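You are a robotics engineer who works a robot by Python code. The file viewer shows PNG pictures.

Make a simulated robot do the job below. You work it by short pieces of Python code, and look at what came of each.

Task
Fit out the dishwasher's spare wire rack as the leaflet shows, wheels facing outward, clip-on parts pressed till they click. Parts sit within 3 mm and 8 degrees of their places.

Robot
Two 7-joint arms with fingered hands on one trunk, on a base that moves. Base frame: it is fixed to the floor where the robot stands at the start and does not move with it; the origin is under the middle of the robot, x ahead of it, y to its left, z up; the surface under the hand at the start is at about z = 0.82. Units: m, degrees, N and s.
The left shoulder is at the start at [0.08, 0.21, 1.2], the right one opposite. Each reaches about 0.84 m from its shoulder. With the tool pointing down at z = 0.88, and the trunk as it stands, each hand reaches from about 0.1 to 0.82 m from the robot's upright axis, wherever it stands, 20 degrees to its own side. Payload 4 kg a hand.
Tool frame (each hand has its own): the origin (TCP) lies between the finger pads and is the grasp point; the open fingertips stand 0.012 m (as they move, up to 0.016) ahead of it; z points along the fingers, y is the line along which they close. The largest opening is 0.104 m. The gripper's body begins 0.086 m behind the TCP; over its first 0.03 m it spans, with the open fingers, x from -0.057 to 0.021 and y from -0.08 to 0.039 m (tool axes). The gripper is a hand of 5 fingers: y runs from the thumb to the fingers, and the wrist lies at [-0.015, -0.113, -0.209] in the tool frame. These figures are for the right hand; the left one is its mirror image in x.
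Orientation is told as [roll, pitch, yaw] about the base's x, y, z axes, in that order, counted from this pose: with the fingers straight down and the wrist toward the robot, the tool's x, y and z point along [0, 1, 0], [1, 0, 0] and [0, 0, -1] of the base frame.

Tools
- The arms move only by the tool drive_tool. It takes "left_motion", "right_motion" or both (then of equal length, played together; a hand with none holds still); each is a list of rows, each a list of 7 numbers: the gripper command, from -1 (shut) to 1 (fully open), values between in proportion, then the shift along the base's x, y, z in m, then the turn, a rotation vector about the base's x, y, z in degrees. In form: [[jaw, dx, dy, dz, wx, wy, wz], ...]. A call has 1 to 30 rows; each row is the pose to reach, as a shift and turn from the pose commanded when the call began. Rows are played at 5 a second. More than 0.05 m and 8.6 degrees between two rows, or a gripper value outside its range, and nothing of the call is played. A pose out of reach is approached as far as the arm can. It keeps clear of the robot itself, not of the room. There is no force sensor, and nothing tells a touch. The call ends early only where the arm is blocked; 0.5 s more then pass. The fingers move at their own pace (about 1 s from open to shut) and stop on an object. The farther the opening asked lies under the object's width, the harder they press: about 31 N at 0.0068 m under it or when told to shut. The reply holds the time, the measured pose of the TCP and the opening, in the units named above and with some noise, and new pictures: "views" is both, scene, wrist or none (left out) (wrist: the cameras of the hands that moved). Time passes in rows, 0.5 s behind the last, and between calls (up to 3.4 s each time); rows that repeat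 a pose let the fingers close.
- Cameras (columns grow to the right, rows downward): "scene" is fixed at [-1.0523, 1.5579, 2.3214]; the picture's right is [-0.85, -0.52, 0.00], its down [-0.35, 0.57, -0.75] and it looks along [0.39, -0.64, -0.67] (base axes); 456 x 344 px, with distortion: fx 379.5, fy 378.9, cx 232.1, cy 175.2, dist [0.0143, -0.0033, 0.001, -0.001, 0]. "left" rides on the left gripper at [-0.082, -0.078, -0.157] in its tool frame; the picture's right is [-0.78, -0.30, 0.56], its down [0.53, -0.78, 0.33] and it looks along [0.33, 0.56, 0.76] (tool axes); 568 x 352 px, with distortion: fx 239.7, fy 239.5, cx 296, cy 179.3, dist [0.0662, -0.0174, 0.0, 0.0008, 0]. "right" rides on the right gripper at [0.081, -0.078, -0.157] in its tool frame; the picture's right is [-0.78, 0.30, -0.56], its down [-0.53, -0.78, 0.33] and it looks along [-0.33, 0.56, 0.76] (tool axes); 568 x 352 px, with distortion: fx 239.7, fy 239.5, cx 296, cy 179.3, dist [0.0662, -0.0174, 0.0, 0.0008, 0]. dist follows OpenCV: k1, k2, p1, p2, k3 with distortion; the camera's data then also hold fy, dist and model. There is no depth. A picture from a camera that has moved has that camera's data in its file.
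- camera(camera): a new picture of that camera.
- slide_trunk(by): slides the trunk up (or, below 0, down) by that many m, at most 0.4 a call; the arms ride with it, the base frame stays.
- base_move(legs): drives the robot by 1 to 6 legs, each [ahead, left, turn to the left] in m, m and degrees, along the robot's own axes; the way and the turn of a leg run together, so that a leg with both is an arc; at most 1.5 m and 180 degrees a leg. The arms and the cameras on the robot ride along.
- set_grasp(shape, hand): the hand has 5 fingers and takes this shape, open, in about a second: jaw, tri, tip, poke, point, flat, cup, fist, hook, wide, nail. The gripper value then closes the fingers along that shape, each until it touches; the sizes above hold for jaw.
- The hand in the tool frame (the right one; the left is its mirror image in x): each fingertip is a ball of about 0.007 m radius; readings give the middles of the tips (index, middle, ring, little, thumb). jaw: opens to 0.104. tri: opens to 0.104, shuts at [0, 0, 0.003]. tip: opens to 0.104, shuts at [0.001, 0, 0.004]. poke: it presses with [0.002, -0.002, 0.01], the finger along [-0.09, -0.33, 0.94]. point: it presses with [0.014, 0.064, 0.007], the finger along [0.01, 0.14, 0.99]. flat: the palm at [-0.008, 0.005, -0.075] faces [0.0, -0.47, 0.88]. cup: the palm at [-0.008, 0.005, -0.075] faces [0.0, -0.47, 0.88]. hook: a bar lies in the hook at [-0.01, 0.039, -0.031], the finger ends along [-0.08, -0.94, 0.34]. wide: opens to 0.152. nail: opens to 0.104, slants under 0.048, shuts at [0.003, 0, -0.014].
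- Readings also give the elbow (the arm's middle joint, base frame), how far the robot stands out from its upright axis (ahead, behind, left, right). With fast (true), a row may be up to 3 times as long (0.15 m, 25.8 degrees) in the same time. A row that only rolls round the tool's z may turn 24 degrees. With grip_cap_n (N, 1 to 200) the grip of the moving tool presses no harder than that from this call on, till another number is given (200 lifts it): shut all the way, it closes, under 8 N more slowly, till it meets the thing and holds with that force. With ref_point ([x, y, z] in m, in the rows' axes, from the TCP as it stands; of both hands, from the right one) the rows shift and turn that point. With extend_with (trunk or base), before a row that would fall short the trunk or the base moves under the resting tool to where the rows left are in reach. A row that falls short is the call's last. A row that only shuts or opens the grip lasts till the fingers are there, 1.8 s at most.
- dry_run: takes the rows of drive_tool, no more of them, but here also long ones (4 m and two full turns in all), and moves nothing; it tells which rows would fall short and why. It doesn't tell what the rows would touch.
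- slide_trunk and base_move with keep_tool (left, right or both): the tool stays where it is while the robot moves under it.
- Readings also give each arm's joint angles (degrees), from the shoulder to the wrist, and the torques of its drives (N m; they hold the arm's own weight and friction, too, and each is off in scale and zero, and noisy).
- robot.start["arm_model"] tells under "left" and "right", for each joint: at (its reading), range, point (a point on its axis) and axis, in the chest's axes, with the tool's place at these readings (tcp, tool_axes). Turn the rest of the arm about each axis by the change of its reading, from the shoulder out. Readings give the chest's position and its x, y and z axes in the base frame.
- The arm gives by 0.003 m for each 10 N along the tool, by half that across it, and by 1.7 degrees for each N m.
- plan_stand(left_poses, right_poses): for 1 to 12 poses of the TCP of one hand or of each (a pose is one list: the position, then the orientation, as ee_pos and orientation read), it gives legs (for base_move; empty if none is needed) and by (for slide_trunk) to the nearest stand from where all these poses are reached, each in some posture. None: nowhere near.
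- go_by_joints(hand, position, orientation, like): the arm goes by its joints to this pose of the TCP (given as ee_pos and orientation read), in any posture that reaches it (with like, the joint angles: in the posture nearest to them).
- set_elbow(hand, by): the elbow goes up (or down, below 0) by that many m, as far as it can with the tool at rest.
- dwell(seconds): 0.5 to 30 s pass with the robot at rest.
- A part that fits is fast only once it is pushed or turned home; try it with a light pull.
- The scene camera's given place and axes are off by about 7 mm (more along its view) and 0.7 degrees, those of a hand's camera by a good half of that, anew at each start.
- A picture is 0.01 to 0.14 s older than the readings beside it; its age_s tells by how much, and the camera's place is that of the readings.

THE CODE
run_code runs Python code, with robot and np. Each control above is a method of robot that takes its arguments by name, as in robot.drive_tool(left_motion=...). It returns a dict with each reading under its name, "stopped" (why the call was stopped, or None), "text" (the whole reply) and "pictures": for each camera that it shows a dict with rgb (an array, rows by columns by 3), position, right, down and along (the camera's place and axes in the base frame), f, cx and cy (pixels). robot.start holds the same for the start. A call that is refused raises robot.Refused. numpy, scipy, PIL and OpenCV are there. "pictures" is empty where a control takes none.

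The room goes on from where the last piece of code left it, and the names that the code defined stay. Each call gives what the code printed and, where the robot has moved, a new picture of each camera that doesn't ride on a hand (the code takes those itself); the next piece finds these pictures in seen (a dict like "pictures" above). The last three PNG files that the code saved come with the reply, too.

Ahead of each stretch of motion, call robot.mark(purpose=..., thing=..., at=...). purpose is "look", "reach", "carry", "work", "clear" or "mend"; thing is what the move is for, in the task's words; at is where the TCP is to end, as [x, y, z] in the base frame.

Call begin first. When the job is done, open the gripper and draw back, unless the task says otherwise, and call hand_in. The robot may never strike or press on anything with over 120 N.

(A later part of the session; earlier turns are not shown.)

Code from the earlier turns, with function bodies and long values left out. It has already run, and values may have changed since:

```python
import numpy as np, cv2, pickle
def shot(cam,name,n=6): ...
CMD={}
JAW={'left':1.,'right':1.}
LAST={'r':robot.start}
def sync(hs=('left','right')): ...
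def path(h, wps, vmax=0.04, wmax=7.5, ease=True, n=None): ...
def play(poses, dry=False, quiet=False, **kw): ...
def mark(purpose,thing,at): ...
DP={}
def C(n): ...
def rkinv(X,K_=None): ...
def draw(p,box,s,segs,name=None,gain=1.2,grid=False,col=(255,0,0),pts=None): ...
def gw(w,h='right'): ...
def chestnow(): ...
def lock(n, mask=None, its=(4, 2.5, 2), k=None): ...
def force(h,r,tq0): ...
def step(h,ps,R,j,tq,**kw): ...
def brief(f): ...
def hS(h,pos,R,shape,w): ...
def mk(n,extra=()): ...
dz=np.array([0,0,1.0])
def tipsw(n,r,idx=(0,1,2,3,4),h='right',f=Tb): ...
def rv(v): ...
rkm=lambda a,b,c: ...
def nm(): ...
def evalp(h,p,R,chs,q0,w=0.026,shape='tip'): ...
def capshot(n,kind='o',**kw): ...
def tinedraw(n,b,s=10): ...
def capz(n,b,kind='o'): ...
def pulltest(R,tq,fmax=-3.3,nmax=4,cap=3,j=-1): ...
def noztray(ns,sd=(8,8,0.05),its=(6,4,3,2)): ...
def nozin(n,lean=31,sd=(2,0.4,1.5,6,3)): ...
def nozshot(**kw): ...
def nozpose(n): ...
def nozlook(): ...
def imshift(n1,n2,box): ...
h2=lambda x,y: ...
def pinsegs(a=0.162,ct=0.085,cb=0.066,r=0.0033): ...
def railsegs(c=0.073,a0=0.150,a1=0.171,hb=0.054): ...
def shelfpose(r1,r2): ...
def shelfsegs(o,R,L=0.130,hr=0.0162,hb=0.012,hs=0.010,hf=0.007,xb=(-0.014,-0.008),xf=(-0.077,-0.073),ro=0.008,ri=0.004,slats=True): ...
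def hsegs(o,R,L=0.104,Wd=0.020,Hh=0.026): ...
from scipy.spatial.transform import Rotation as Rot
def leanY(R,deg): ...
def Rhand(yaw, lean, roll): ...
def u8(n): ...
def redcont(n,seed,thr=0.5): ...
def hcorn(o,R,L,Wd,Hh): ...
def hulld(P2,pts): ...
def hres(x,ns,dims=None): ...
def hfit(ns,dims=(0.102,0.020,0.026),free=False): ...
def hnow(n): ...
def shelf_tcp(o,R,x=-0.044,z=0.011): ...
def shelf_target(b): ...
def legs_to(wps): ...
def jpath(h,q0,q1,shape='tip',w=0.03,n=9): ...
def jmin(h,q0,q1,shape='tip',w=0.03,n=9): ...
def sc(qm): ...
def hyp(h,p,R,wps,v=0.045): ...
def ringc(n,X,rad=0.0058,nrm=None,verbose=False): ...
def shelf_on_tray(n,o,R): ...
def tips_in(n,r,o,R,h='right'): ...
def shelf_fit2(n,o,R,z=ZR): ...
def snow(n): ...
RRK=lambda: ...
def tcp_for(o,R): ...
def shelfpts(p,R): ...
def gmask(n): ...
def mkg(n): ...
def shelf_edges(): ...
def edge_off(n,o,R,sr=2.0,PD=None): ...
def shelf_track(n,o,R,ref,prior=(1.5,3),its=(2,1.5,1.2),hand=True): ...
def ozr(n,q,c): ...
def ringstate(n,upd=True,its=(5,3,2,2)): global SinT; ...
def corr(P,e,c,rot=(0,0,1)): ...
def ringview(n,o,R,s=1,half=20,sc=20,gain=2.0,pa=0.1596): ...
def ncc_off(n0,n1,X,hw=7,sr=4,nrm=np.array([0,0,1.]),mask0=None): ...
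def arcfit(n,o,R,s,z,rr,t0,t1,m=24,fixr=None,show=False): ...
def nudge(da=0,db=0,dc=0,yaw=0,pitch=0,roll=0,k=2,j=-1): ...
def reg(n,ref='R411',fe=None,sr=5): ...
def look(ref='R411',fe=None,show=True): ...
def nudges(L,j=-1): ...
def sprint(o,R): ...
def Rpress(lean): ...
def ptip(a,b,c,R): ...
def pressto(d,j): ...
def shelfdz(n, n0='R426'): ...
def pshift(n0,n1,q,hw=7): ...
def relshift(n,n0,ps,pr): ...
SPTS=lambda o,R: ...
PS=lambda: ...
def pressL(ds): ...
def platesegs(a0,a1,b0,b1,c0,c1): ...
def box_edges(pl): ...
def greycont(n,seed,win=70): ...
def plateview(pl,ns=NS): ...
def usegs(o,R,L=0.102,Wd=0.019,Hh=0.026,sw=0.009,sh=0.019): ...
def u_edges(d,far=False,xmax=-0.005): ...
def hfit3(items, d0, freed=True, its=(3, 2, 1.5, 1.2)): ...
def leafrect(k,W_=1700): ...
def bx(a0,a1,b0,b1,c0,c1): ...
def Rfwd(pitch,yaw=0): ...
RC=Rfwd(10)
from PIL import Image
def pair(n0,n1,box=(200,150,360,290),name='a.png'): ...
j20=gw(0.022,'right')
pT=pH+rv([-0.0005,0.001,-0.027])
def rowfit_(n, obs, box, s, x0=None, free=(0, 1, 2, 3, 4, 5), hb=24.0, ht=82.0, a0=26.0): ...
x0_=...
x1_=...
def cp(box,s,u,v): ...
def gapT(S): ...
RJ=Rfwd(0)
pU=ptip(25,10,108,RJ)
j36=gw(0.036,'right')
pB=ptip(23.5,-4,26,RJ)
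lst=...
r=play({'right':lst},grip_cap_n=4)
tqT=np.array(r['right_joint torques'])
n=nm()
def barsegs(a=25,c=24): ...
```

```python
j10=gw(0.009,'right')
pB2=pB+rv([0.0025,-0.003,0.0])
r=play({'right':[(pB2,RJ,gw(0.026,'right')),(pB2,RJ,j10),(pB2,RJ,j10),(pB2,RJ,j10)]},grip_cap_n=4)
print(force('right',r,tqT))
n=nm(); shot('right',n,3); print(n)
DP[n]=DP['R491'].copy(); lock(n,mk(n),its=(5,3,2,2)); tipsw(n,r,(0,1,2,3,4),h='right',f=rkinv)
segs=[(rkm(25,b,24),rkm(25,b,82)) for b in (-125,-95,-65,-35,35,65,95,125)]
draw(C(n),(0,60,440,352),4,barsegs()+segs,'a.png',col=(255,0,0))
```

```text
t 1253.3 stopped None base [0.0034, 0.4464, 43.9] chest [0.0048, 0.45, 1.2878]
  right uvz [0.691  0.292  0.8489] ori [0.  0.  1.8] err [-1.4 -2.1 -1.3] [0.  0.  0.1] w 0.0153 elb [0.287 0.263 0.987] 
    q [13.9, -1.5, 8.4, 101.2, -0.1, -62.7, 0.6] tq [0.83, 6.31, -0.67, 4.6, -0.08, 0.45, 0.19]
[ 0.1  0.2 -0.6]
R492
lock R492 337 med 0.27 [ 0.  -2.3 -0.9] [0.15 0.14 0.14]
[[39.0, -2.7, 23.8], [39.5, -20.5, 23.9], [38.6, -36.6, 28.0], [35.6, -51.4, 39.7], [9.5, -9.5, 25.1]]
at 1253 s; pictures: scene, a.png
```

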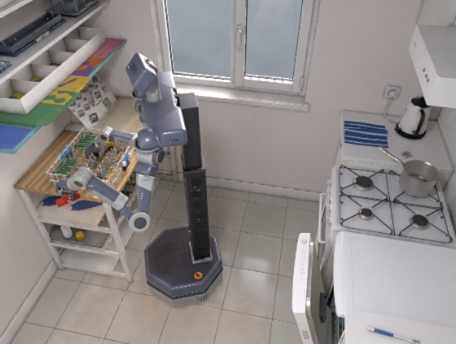

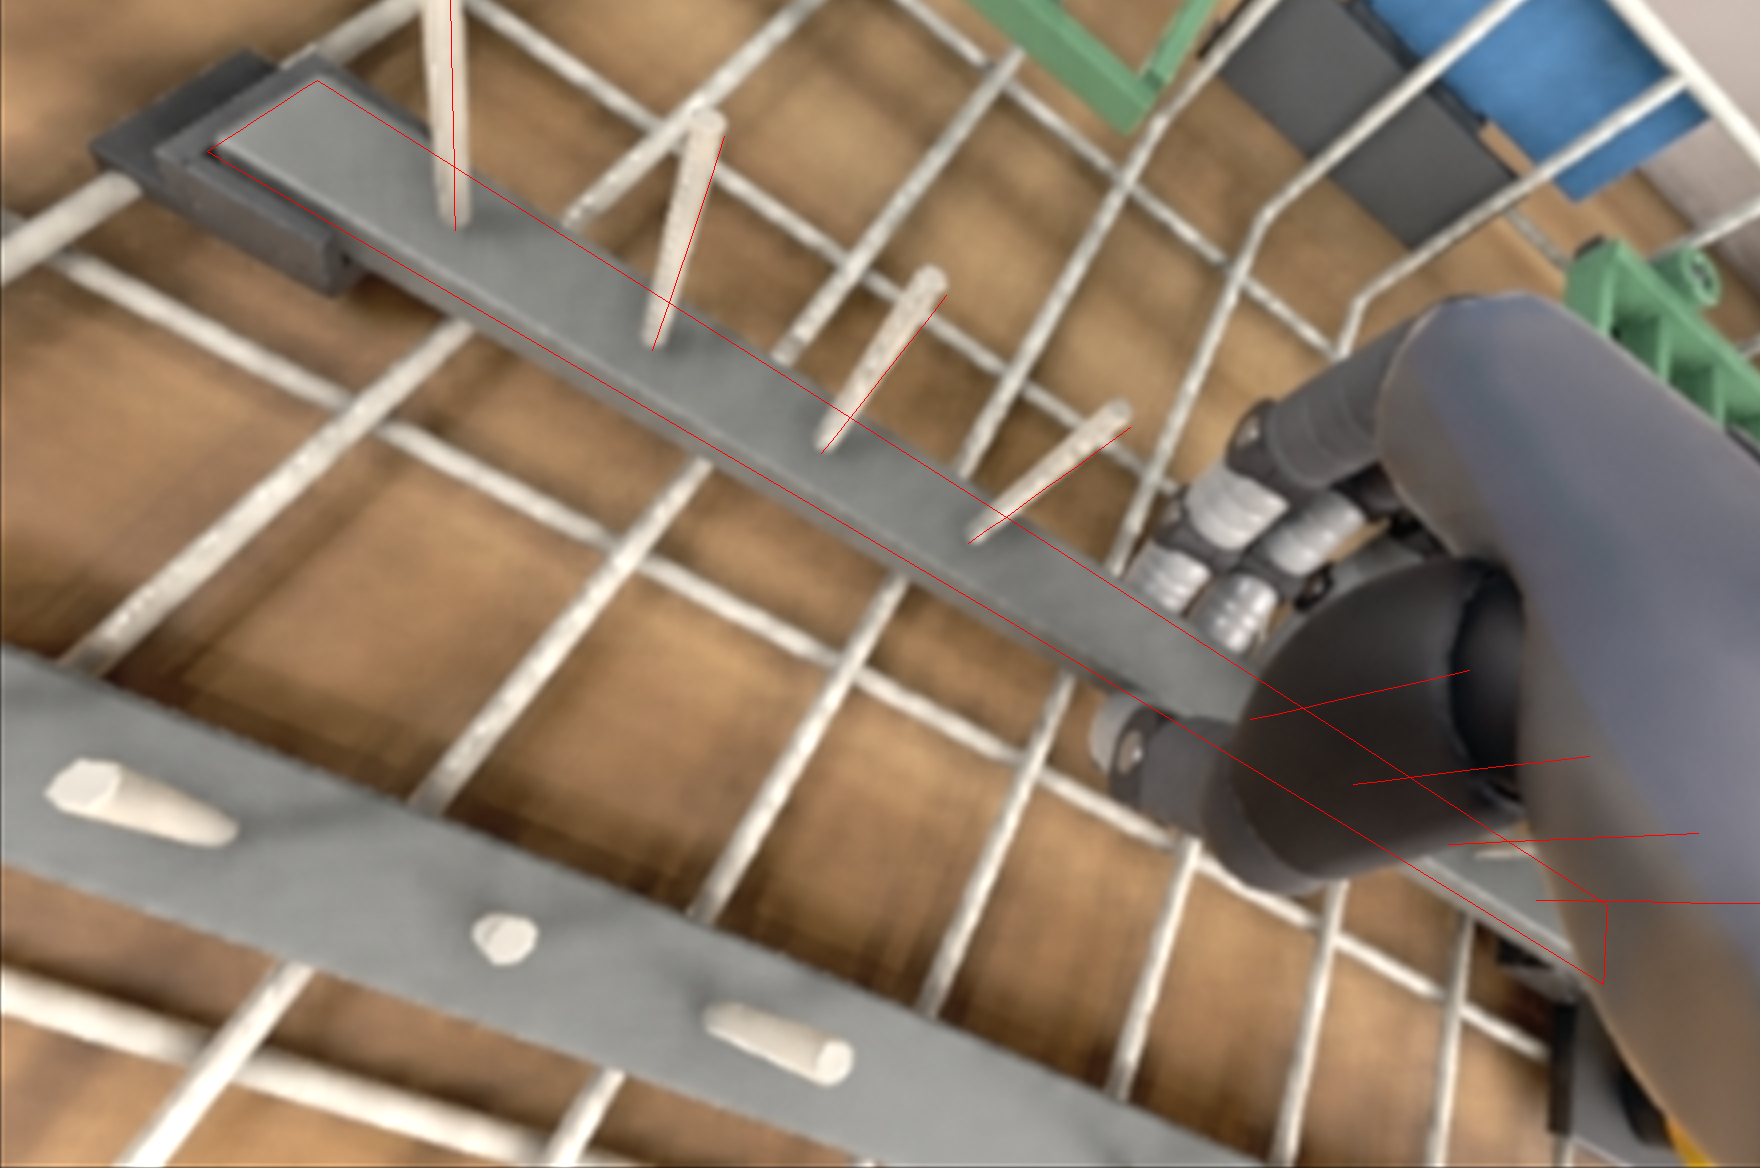

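```python
def rowends_(x,a0=26.,hb=24.):
    Rm=Rot.from_rotvec(np.radians(x[3:6])).as_matrix()
    return np.round(np.array([[0,150,0],[0,0,0],[0,-150,0]])@Rm.T+np.array([a0,0,hb])+x[:3],1).tolist()
x2_=rowfit_('R492',[(125,0,455,225),(95,0,655,343),(65,0,826,446),(35,0,976,538),(-95,0,1478,856),(95,1,708,122),(65,1,932,280),(35,1,1120,412)],(0,60),4)
x3_=rowfit_('R491',[(125,0,490,230),(95,0,683,346),(65,0,848,449),(35,0,994,541),(-95,0,1490,854),(95,1,738,138),(65,1,953,291),(35,1,1138,419)],(0,60),4)
for x in (x0_,x1_,x3_,x2_): print(rowends_(x))
A=Image.fromarray(u8('R491')).crop((330,250,420,330)).resize((880,782),Image.LANCZOS)
B=Image.fromarray(u8('R492')).crop((330,250,420,330)).resize((880,782),Image.LANCZOS)
im=Image.new('RGB',(1760,782)); im.paste(A,(0,0)); im.paste(B,(880,0)); im.point(lambda v:min(255,int(v*1.5))).save('a.png')
```

```text
R492 [-1.94  0.23  4.75 -2.31 -0.95 -0.95] 1.25
R491 [-2.91  0.34  5.4  -2.53 -2.03 -1.22] 1.2
[[26.7, 150.0, 19.9], [25.0, 0.0, 23.1], [23.3, -149.9, 26.2]]
[[28.6, 149.5, 18.8], [23.6, -0.1, 28.4], [18.6, -149.7, 37.9]]
[[26.4, 150.2, 22.8], [23.1, 0.3, 29.4], [19.8, -149.5, 36.0]]
[[26.6, 150.1, 22.7], [24.1, 0.2, 28.8], [21.5, -149.6, 34.8]]
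at 1253 s; pictures: a.png
```

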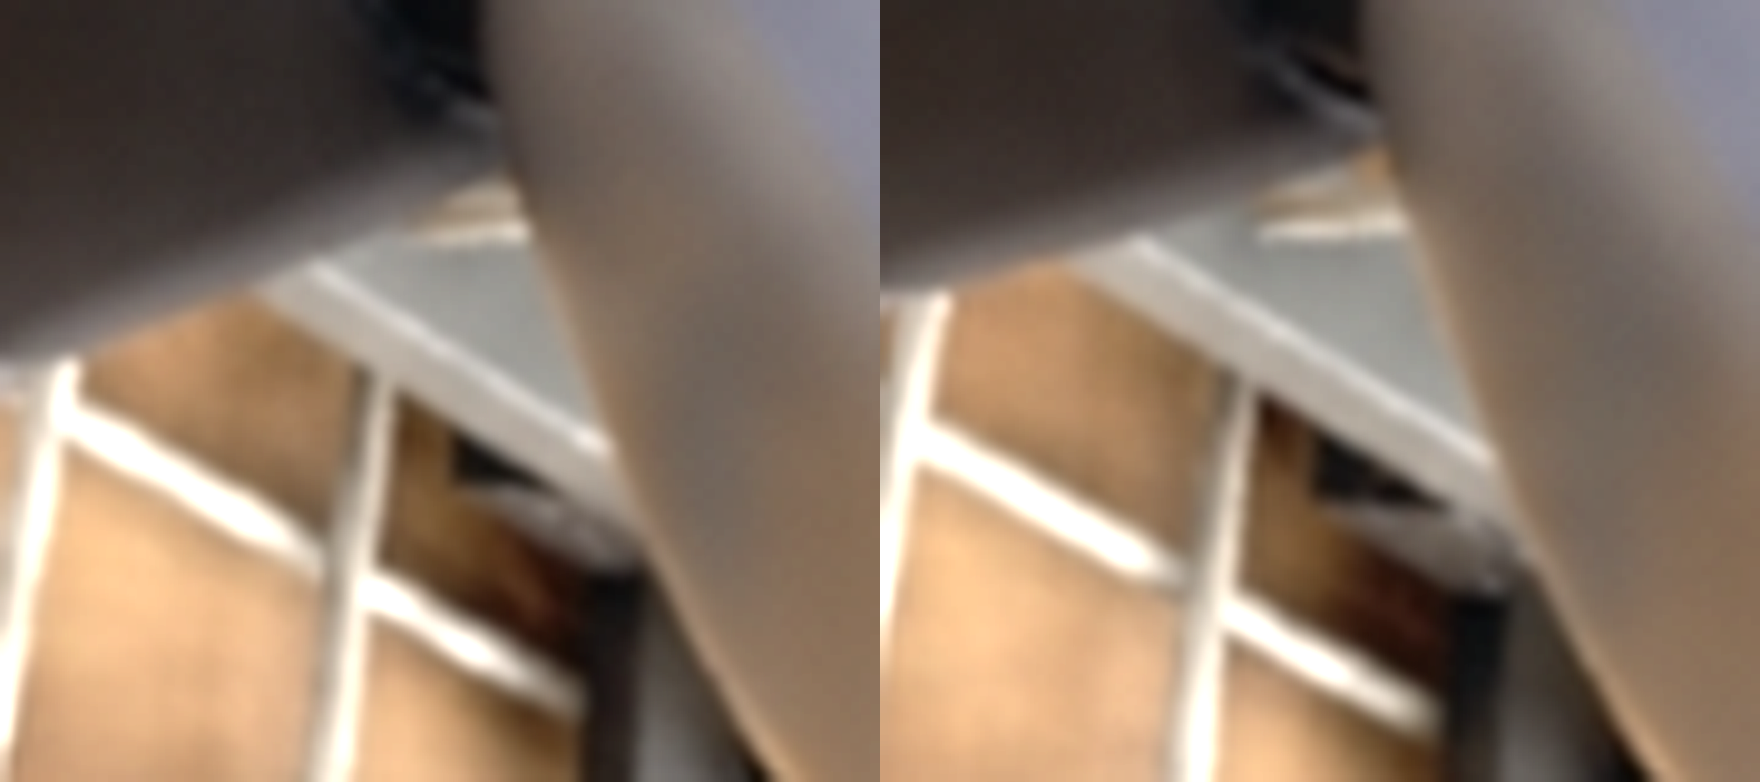

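```python
RJ2=Rot.from_rotvec([0,0,np.radians(0.7)]).as_matrix()@RJ
pB3=pB2+rv([0.002,0,-0.0025])
r=step('right',[pB2+rv([0.0008,0,-0.002]),pB2+rv([0.0014,0,-0.0025]),pB3],RJ2,j10,tqT)
n=nm(); shot('right',n,3); print(n)
DP[n]=DP['R492'].copy(); lock(n,mk(n),its=(5,3,2,2)); tipsw(n,r,(0,1,2,3,4),h='right',f=rkinv)
draw(C(n),(0,60,440,352),4,barsegs()+segs,'a.png',col=(255,0,0))
```

```text
cmd [28.4 -7.  27.3] act [25.7 -7.6 27.6] F [-1.9 -0.   2.3] w 0.0151 0.0123 None
R493
lock R493 330 med 0.25 [ 1.  -1.4 -0.3] [0.2  0.11 0.21]
[[39.8, -3.1, 23.0], [40.8, -20.3, 23.4], [40.1, -35.7, 26.3], [37.2, -51.2, 39.2], [10.8, -9.5, 24.6]]
at 1254 s; pictures: scene, a.png
```

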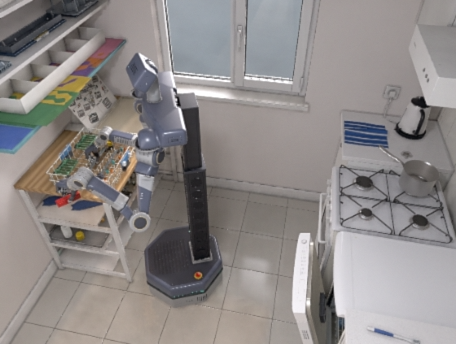

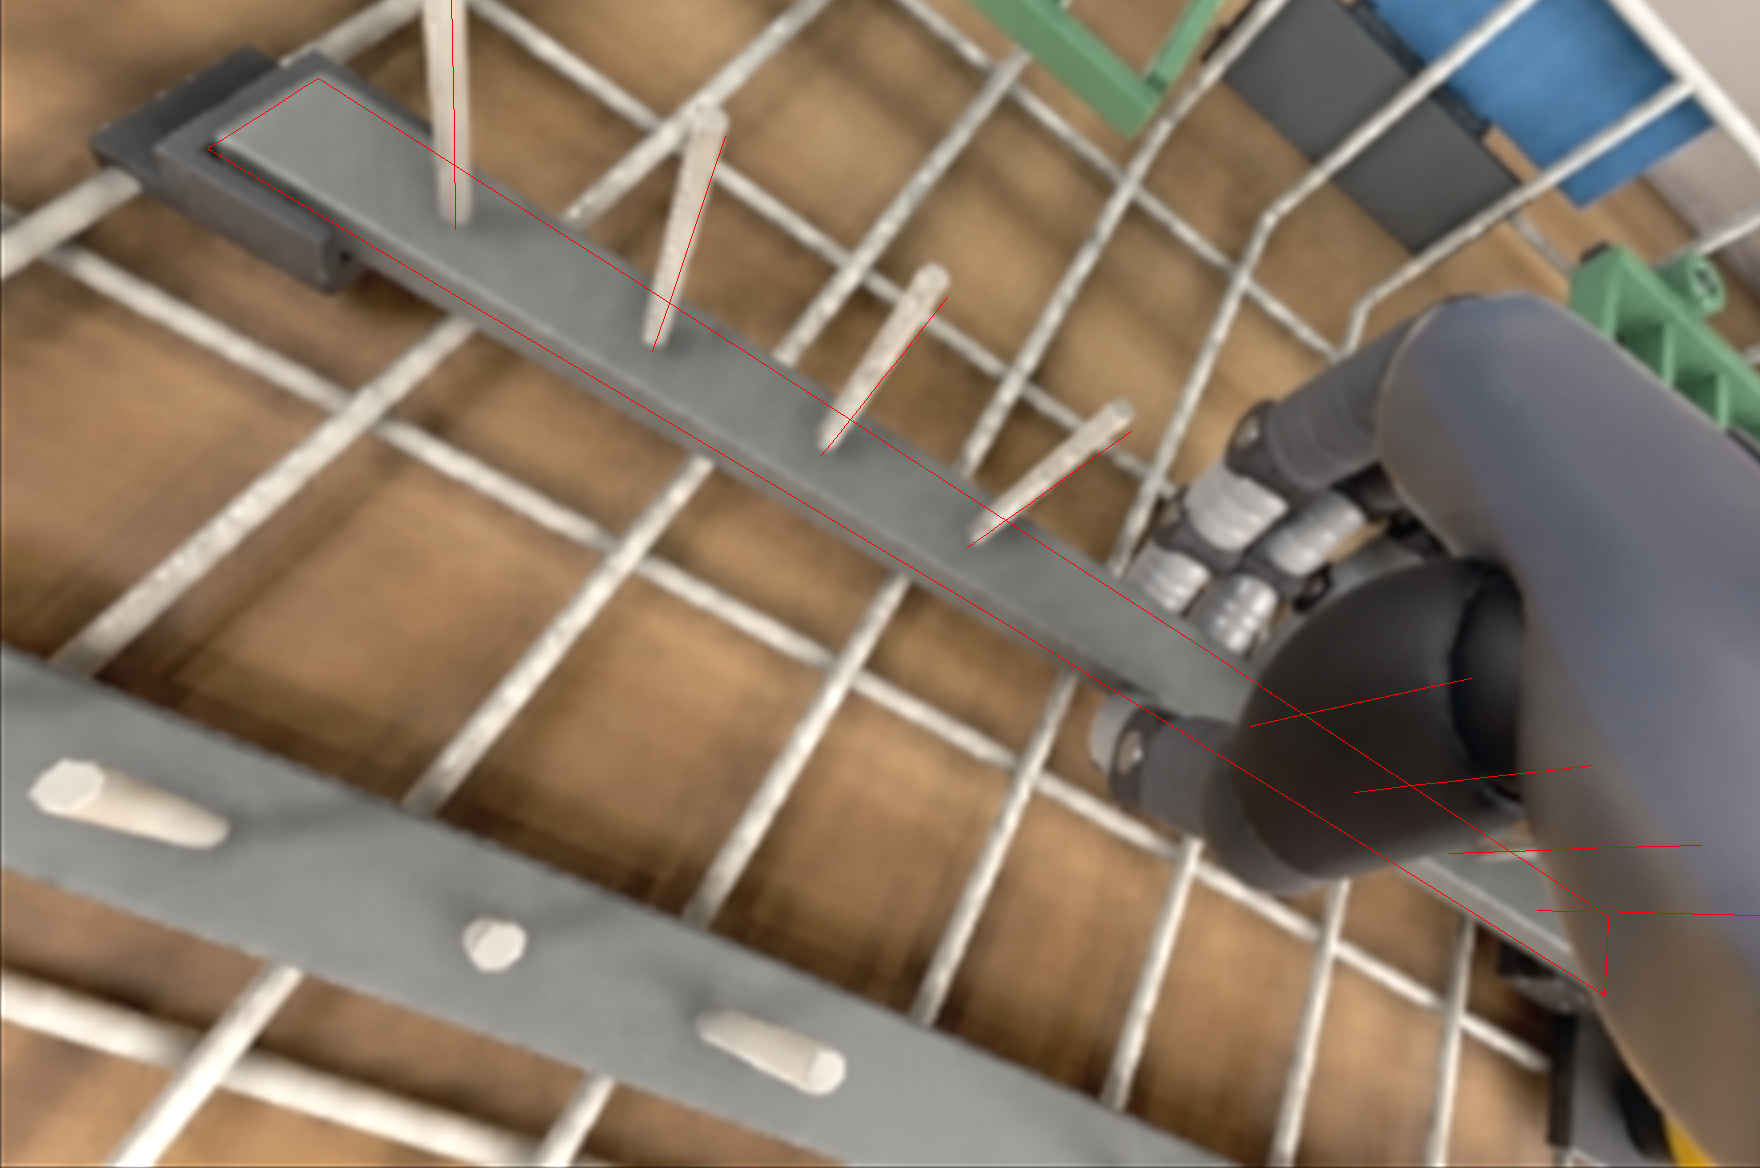

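```python
x4_=rowfit_(n,[(125,0,455,224),(95,0,656,343),(65,0,827,446),(35,0,977,539),(-95,0,1482,856),(95,1,709,120),(65,1,932,279),(35,1,1121,412)],(0,60),4); print(rowends_(x4_))
RJ3=Rot.from_rotvec(rv([1,0,0])*np.radians(1.5)).as_matrix()@RJ2
pB4=pB3+rv([0.0005,0,-0.0035])
r=step('right',[pB3+rv([0.0003,0,-0.002]),pB4],RJ3,j10,tqT)
n=nm(); shot('right',n,3); print(n)
DP[n]=DP['R493'].copy(); lock(n,mk(n),its=(5,3,2,2)); tipsw(n,r,(0,1,2,3,4),h='right',f=rkinv)
draw(C(n),(0,60,440,352),4,barsegs()+segs,'a.png',col=(255,0,0))
```

```text
R493 [-0.91  0.24  4.87 -2.46 -0.99 -0.48] 1.33
[[26.4, 150.1, 22.5], [25.1, 0.2, 28.9], [23.8, -149.6, 35.3]]
cmd [28.9 -7.  23.8] act [27.4 -8.2 23.4] F [-0.1 -2.  -0.8] w 0.0145 0.0134 None
R494
lock R494 335 med 0.27 [ 0.2 -0.4 -0.9] [0.16 0.12 0.32]
[[40.6, -2.6, 18.4], [40.5, -19.2, 19.3], [40.3, -36.1, 21.8], [38.0, -51.1, 33.3], [11.6, -9.0, 19.7]]
at 1255 s; pictures: scene, a.png
```

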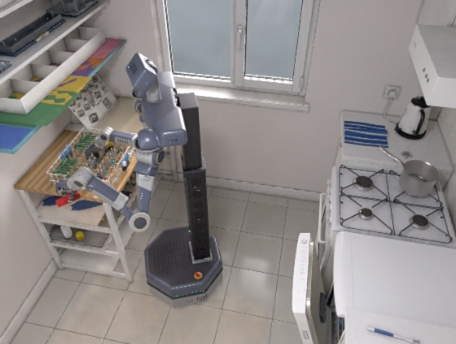

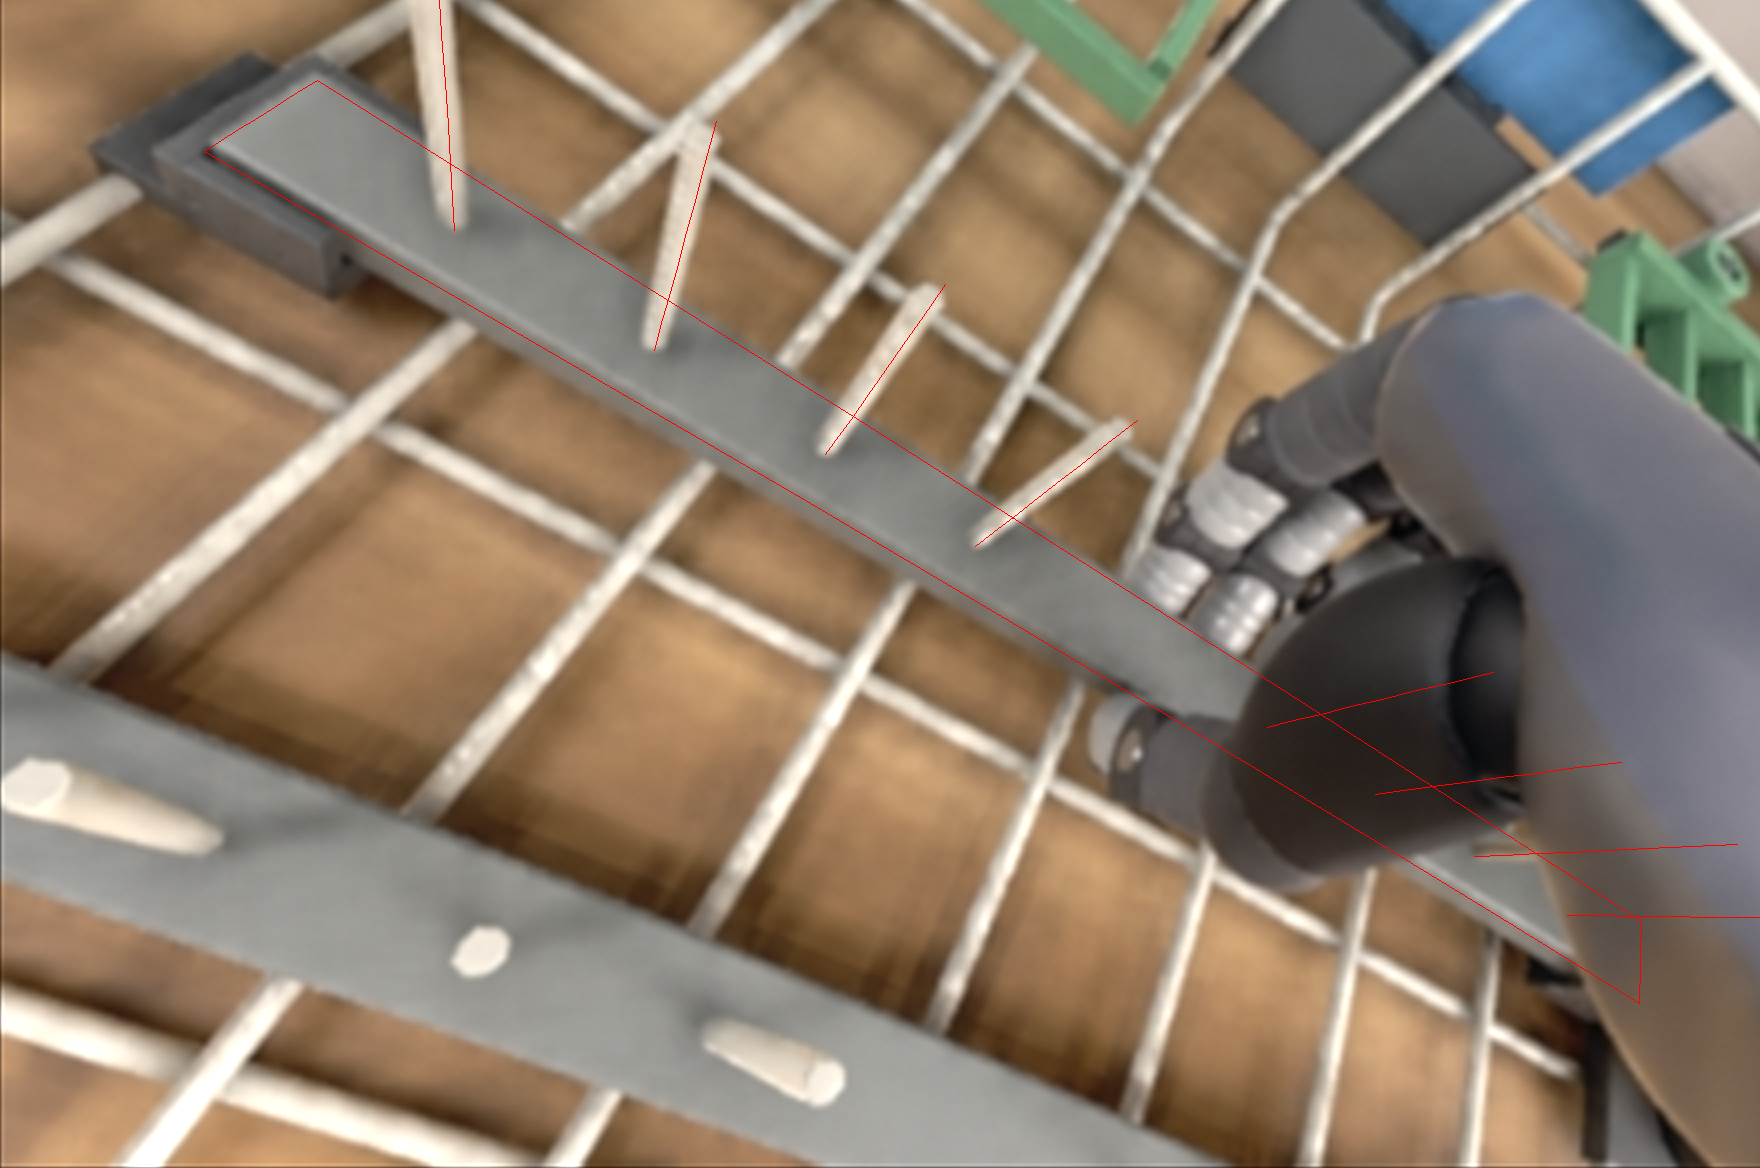

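```python
mark('work','tine row (press home)',pB4)
pB5=ptip(26,-13,23,RJ)
j26=gw(0.026,'right')
r=play({'right':[(pB4,RJ3,j26),(pB5,RJ,j26),(pB5,RJ,j26)]},grip_cap_n=6,quiet=True)
tqT=np.array(r['right_joint torques'])
r=play({'right':[(pB5,RJ,j10),(pB5,RJ,j10),(pB5,RJ,j10)]},grip_cap_n=6,quiet=True)
n=nm(); shot('right',n,3); print(n, force('right',r,tqT), r['right_grip_width'])
DP[n]=DP['R494'].copy(); lock(n,mk(n),its=(5,3,2,2)); tipsw(n,r,(0,1,2,3,4),h='right',f=rkinv)
draw(C(n),(0,60,440,352),4,barsegs()+segs,'a.png',col=(255,0,0))
```

```text
R495 [-0.3 -0.1 -0.2] 0.016
lock R495 341 med 0.24 [ 0.1 -2.  -0.7] [0.1  0.07 0.23]
[[40.4, -8.1, 21.9], [40.3, -24.8, 22.3], [39.8, -41.8, 23.2], [37.0, -56.4, 36.7], [10.5, -14.1, 21.7]]
at 1259 s; pictures: scene, a.png
```

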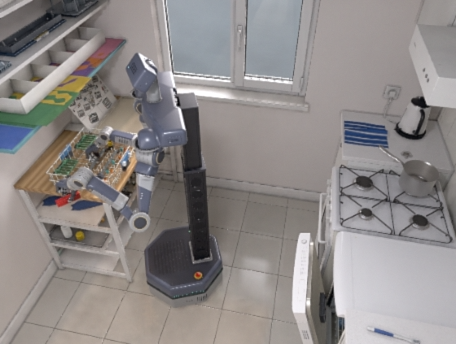

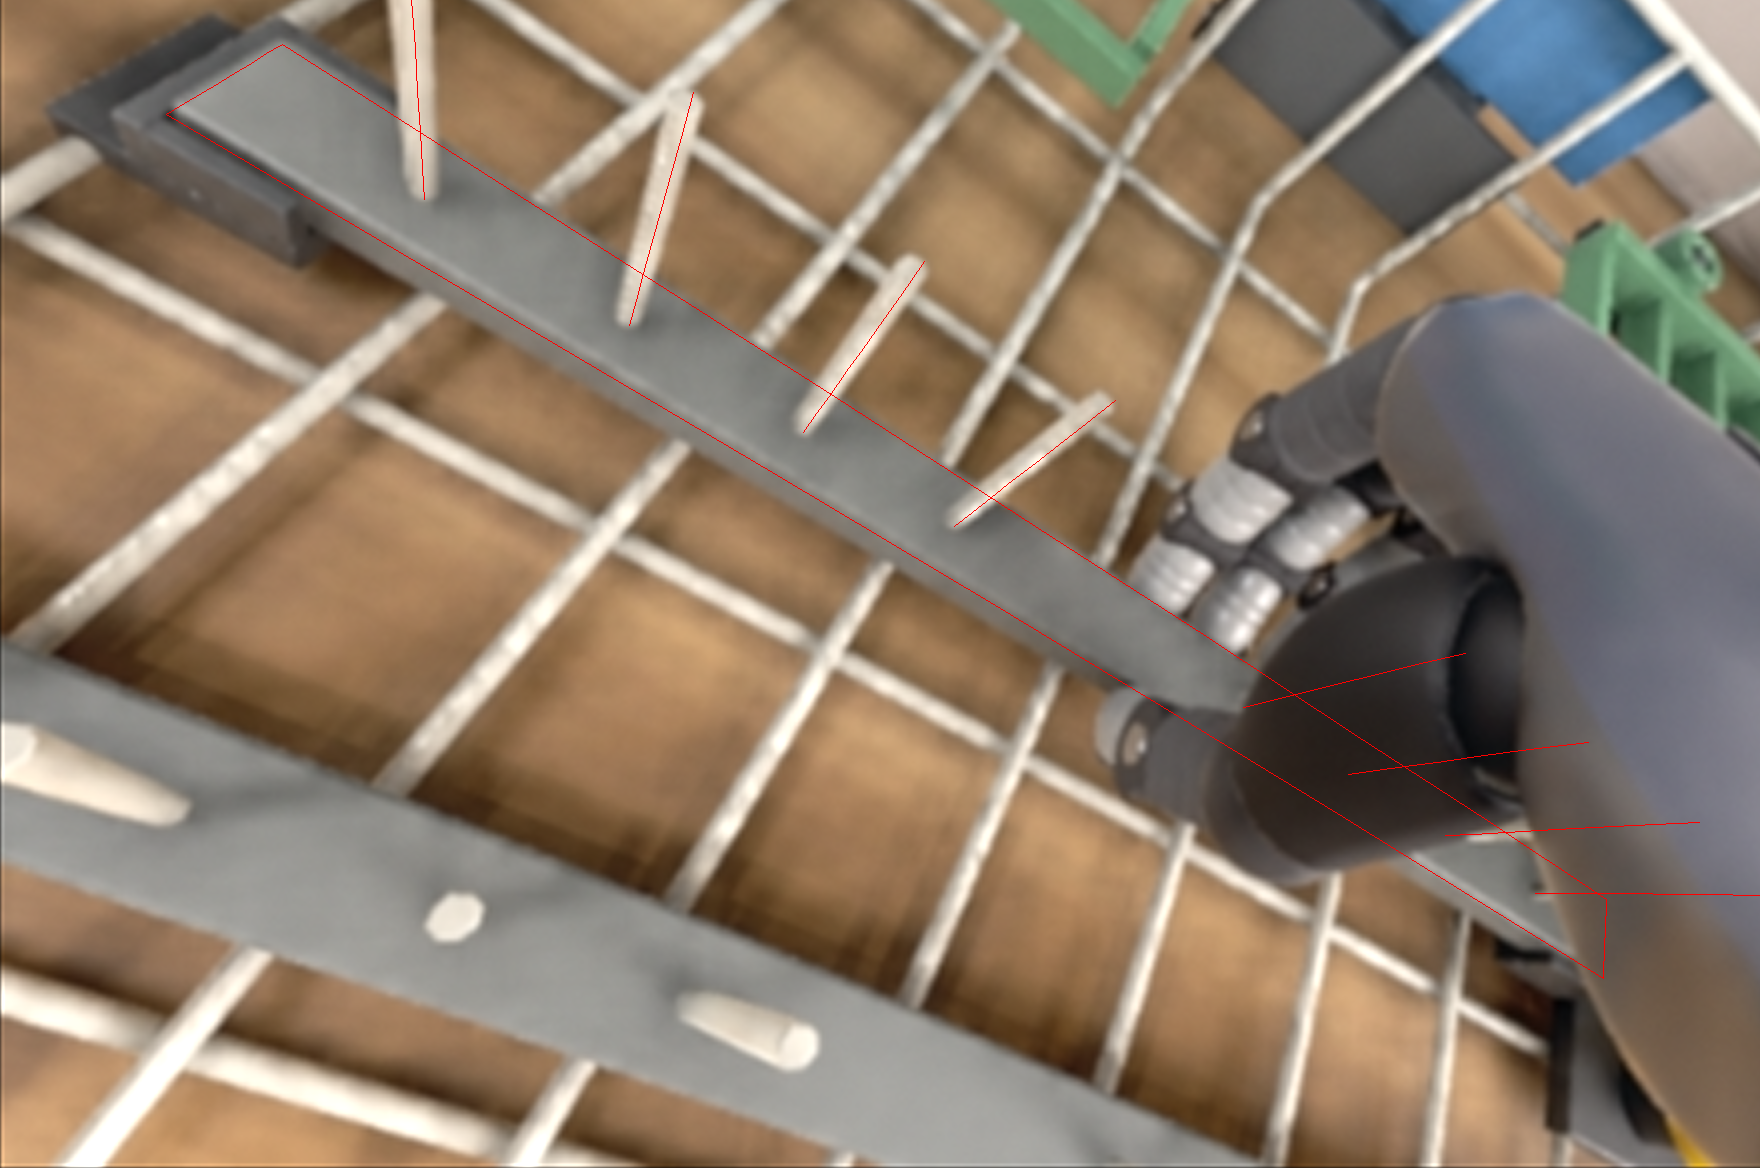

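```python
r=step('right',[pB5-dz*0.002,pB5-dz*0.006,pB5-dz*0.011,pB5-dz*0.016],RJ,j10,tqT,grip_cap_n=28)
d=0.016
for i in range(3):
    F=force('right',r,tqT); act=rkinv(np.array(r['right_ee_pos']))[2]
    if F[2]>32 or act<0.0215: break
    d+=0.005
    r=step('right',[pB5-dz*(d-0.0025),pB5-dz*d],RJ,j10,tqT)
n=nm(); shot('right',n,3); print(n,d)
DP[n]=DP['R495'].copy(); lock(n,mk(n),its=(5,3,2,2)); tipsw(n,r,(0,1,2,3,4),h='right',f=rkinv)
draw(C(n),(0,60,440,352),4,barsegs()+segs,'a.png',col=(255,0,0))
```

```text
cmd [ 26.4 -13.   10.8] act [ 25.9 -13.   22.7] F [-1.6 -0.9 15.5] w 0.0137 0.0133 None
cmd [ 26.4 -13.    5.8] act [ 26.  -11.9  19.6] F [-1.8 -0.3 17.2] w 0.0142 0.0133 None
R496 0.021
lock R496 330 med 0.27 [ 0.5 -1.3 -0.9] [0.18 0.07 0.28]
[[39.6, -8.5, 15.8], [39.5, -24.4, 15.9], [39.8, -41.3, 19.4], [37.8, -56.0, 30.8], [12.0, -14.4, 16.8]]
at 1261 s; pictures: scene, a.png
```

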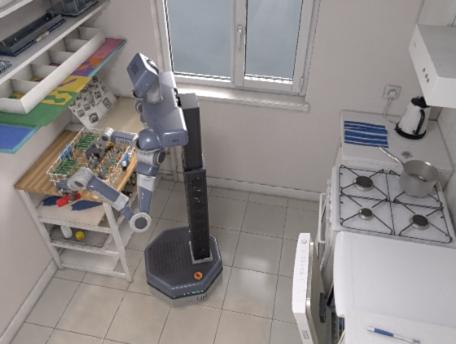

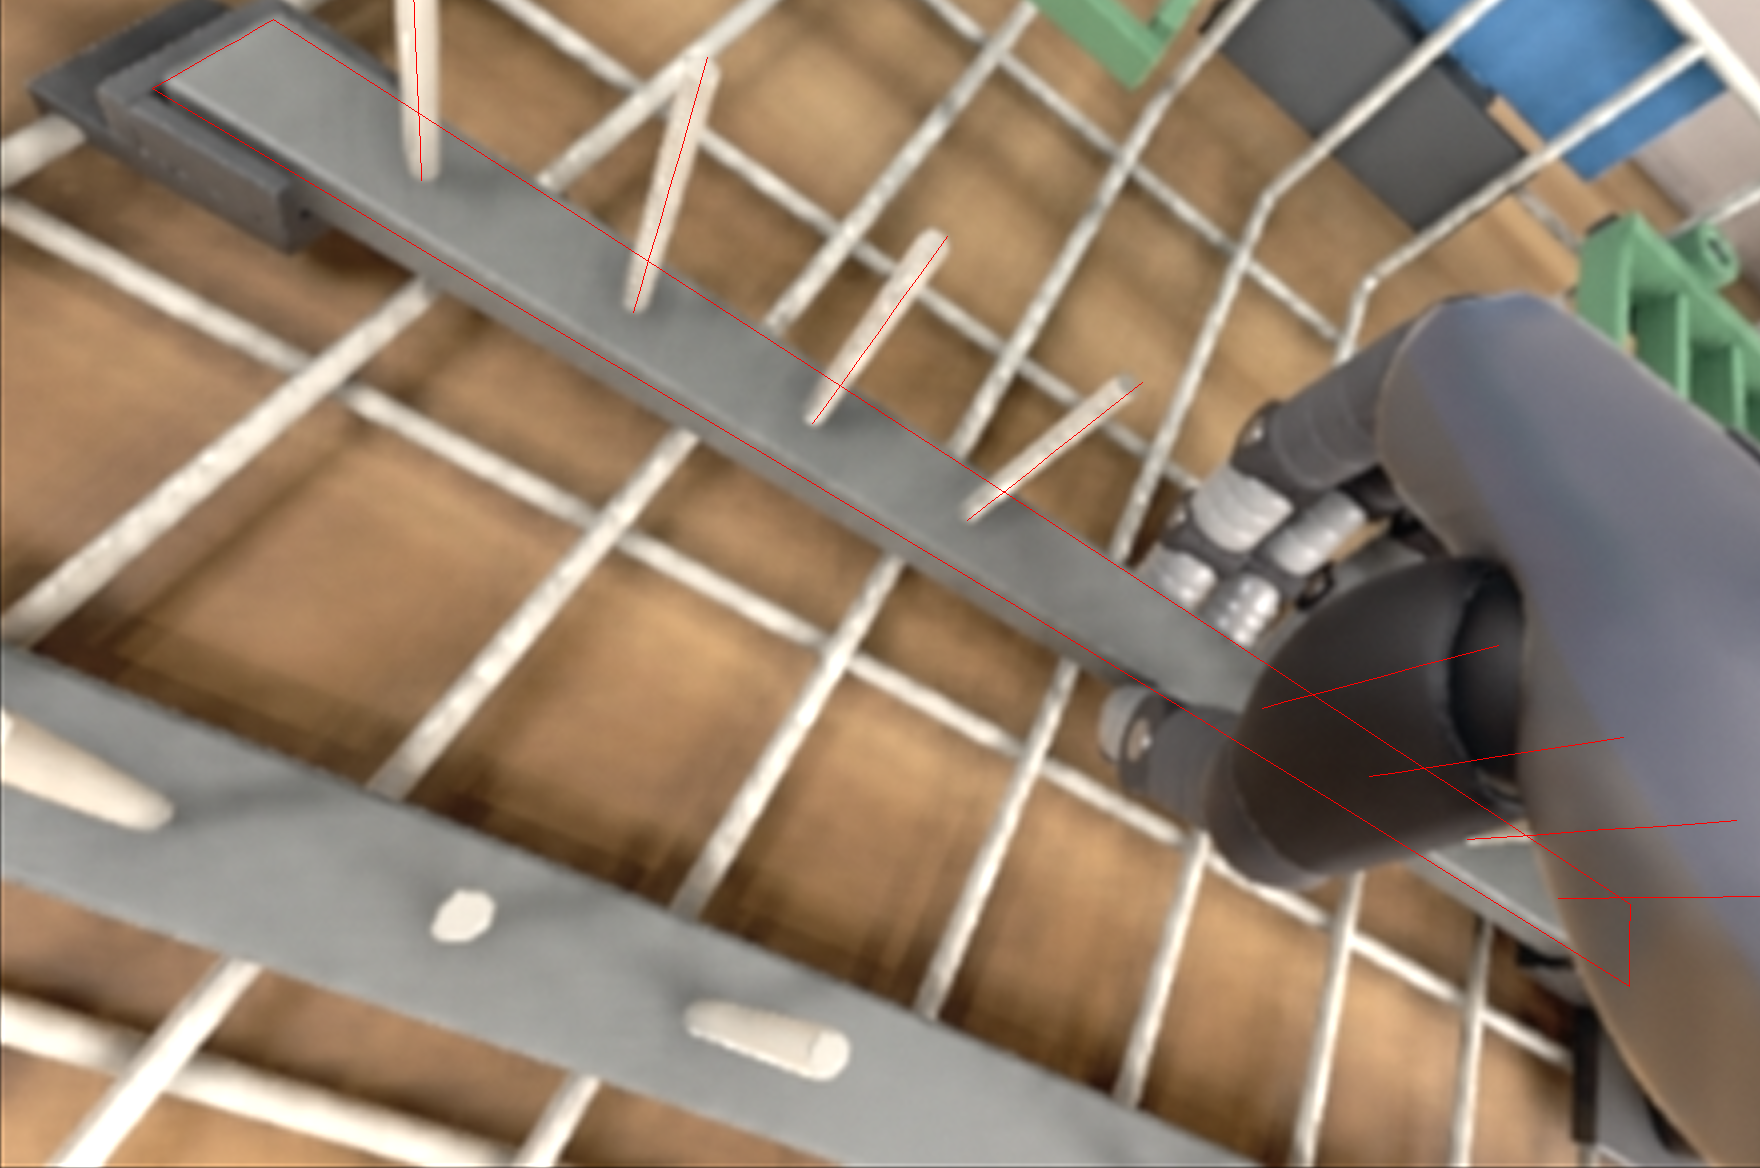

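```python
for b in (-13,10,35,60,92):
    p=ptip(25.5,b,23,RJ)
    print(b,[gapT(hS('right',p,RJ,'jaw',w)) for w in (0.0,0.015,0.03)])
S=hS('right',ptip(25.5,92,22,RJ),RJ,'jaw',0.03); P=np.array([rkinv(s[:3])*1000 for s in S])
print((P[:,0]+S[:,3]*1000).max(), (P[:,1]+S[:,3]*1000).max())
print(evalp('right',ptip(25.5,92,22,RJ),RJ,chestnow(),np.array(r['right_joint angles']),0.03,'jaw'))
```

```text
-13 [(np.float64(2.7), 40, [26.0, -65.0, 42.0]), (np.float64(8.5), 40, [26.0, -65.0, 42.0]), (np.float64(15.2), 40, [26.0, -65.0, 42.0])]
10 [(np.float64(-1.2), 40, [26.0, -35.0, 42.0]), (np.float64(6.1), 40, [26.0, -35.0, 42.0]), (np.float64(13.5), 40, [26.0, -35.0, 42.0])]
35 [(np.float64(1.8), 1, [26.0, 35.0, 36.0]), (np.float64(8.9), 1, [26.0, 35.0, 36.0]), (np.float64(15.4), 0, [26.0, 35.0, 36.0])]
60 [(np.float64(2.6), 1, [26.0, 65.0, 36.0]), (np.float64(8.8), 30, [26.0, 35.0, 36.0]), (np.float64(15.4), 30, [26.0, 35.0, 36.0])]
92 [(np.float64(2.0), 1, [26.0, 95.0, 36.0]), (np.float64(8.6), 30, [26.0, 65.0, 36.0]), (np.float64(15.3), 30, [26.0, 65.0, 36.0])]
76.40000000000012 195.00000000000003
(np.float64(0.00251186279167528), np.float64(0.21762935506586284), 'shelf', array([  2.71818037,   3.14703799,  -1.07261938,  95.91071344, -13.86983547, -64.88302815,  23.34540866]))
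at 1261 s; pictures: none, as the robot has not moved
```

```python
j30r=gw(0.030,'right')
pB6=ptip(26,92,23.5,RJ)
mark('work','tine row (press home)',pB6)
lst=[(pB5-dz*0.013,RJ,j10),(pB5-dz*0.006,RJ,j10),(pB5-dz*0.004,RJ,j30r),(pB5+dz*0.001,RJ,j30r)]
r=play({'right':lst},quiet=True)
lst=path('right',[(ptip(26,10,30,RJ),RJ,j30r),(ptip(26,80,30,RJ),RJ,j30r),(pB6,RJ,j30r)],vmax=0.025)+[(pB6,RJ,j30r)]
r=play({'right':lst},grip_cap_n=8)
tqT=np.array(r['right_joint torques'])
n=nm(); shot('right',n,3); print(n)
DP[n]=DP['R495'].copy(); lock(n,mk(n),its=(5,3,2,2)); tipsw(n,r,(0,1,2,3,4),h='right',f=rkinv)
draw(C(n),(0,60,440,352),4,barsegs()+segs,'a.png',col=(255,0,0))
```

```text
t 1264.1 stopped None base [0.0034, 0.4464, 43.9] chest [0.0046, 0.4498, 1.2878]
  right uvz [0.6876 0.394  0.8472] ori [0.1 0.1 1.8] err [-1.9  0.9 -0.5] [0.1 0.1 0.1] w 0.032 elb [0.305 0.261 0.989] 
    q [3.4, 1.9, -1.9, 97.7, -13.8, -65.2, 23.2] tq [0.71, 7.92, -1.12, 4.52, -0.41, 0.38, 0.21]
R497
lock R497 336 med 0.31 [ 1.1 -1.9  0.1] [0.18 0.09 0.34]
[[45.8, 97.4, 21.5], [44.9, 80.4, 23.6], [46.6, 63.4, 24.6], [48.2, 50.5, 37.8], [0.7, 91.1, 22.9]]
at 1264 s; pictures: scene, a.png
```

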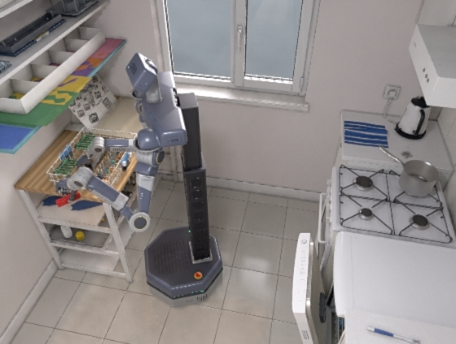

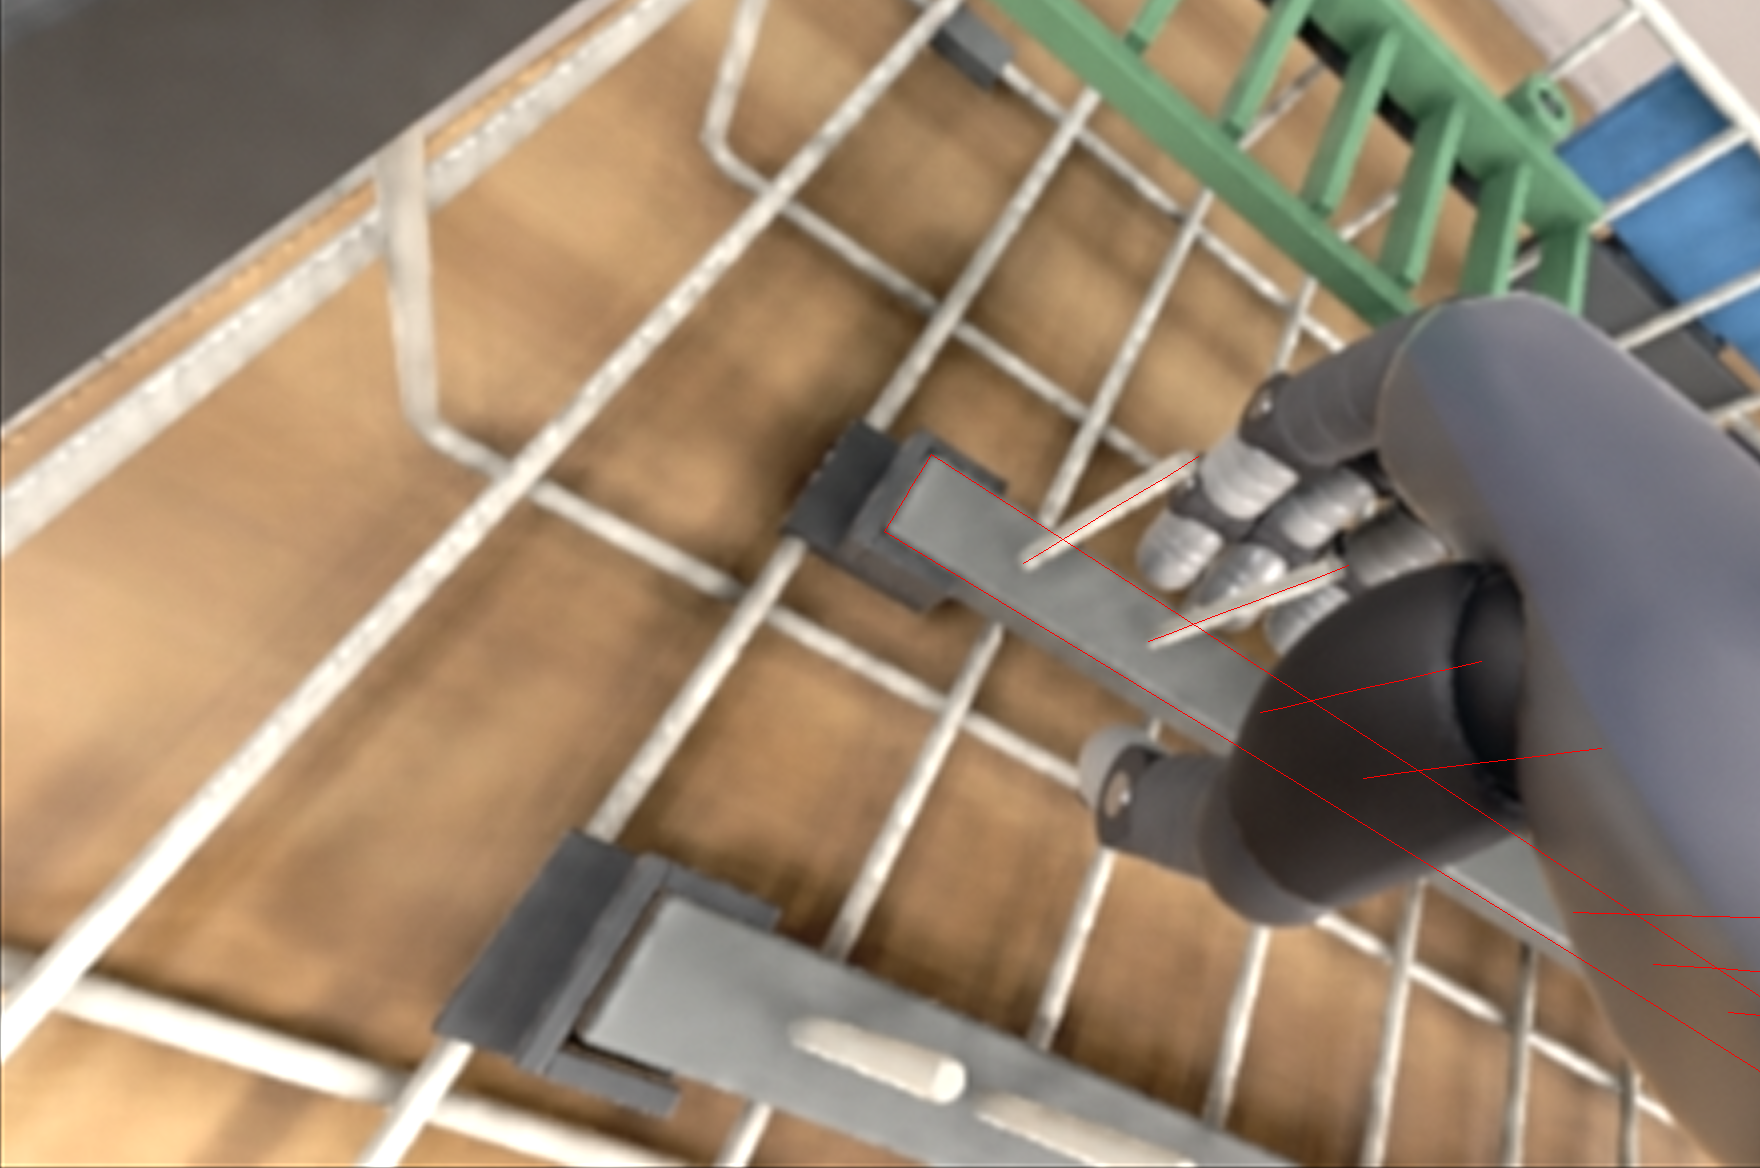

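```python
pB6=pB6+rv([0.002,0,-0.0005])
r=play({'right':[(pB6,RJ,gw(0.02,'right')),(pB6,RJ,j10),(pB6,RJ,j10)]},grip_cap_n=8,quiet=True)
nA=nm(); shot('right',nA,3)
r=step('right',[pB6-dz*0.002,pB6-dz*0.006,pB6-dz*0.011,pB6-dz*0.016],RJ,-1,tqT,grip_cap_n=200)
d=0.016
for i in range(3):
    F=force('right',r,tqT); act=rkinv(np.array(r['right_ee_pos']))[2]
    if F[2]>30 or act<0.0215: break
    d+=0.005
    r=step('right',[pB6-dz*(d-0.0025),pB6-dz*d],RJ,-1,tqT)
n=nm(); shot('right',n,3); print(n,d)
DP[n]=DP['R497'].copy(); lock(n,mk(n),its=(5,3,2,2)); tipsw(n,r,(0,1,2,3,4),h='right',f=rkinv)
draw(C(n),(0,60,440,352),4,barsegs()+segs,'a.png',col=(255,0,0))
```

```text
cmd [28.4 92.  10.8] act [28.7 94.8 24. ] F [-4.  -0.7 18.8] w 0.013 0.0133 None
cmd [28.4 92.   5.8] act [28.2 95.2 21.6] F [-4.7  0.1 22.8] w 0.0131 0.0133 None
cmd [28.4 92.   0.8] act [29.2 95.  20.2] F [-3.2 -0.6 24.6] w 0.0131 0.0133 None
R499 0.026000000000000002
lock R499 327 med 0.32 [-0.2 -1.5 -1.1] [0.2  0.15 0.28]
[[40.3, 95.3, 17.7], [40.1, 82.9, 16.8], [40.0, 65.6, 19.9], [39.4, 50.0, 30.9], [13.4, 92.7, 15.4]]
at 1268 s; pictures: scene, a.png
```

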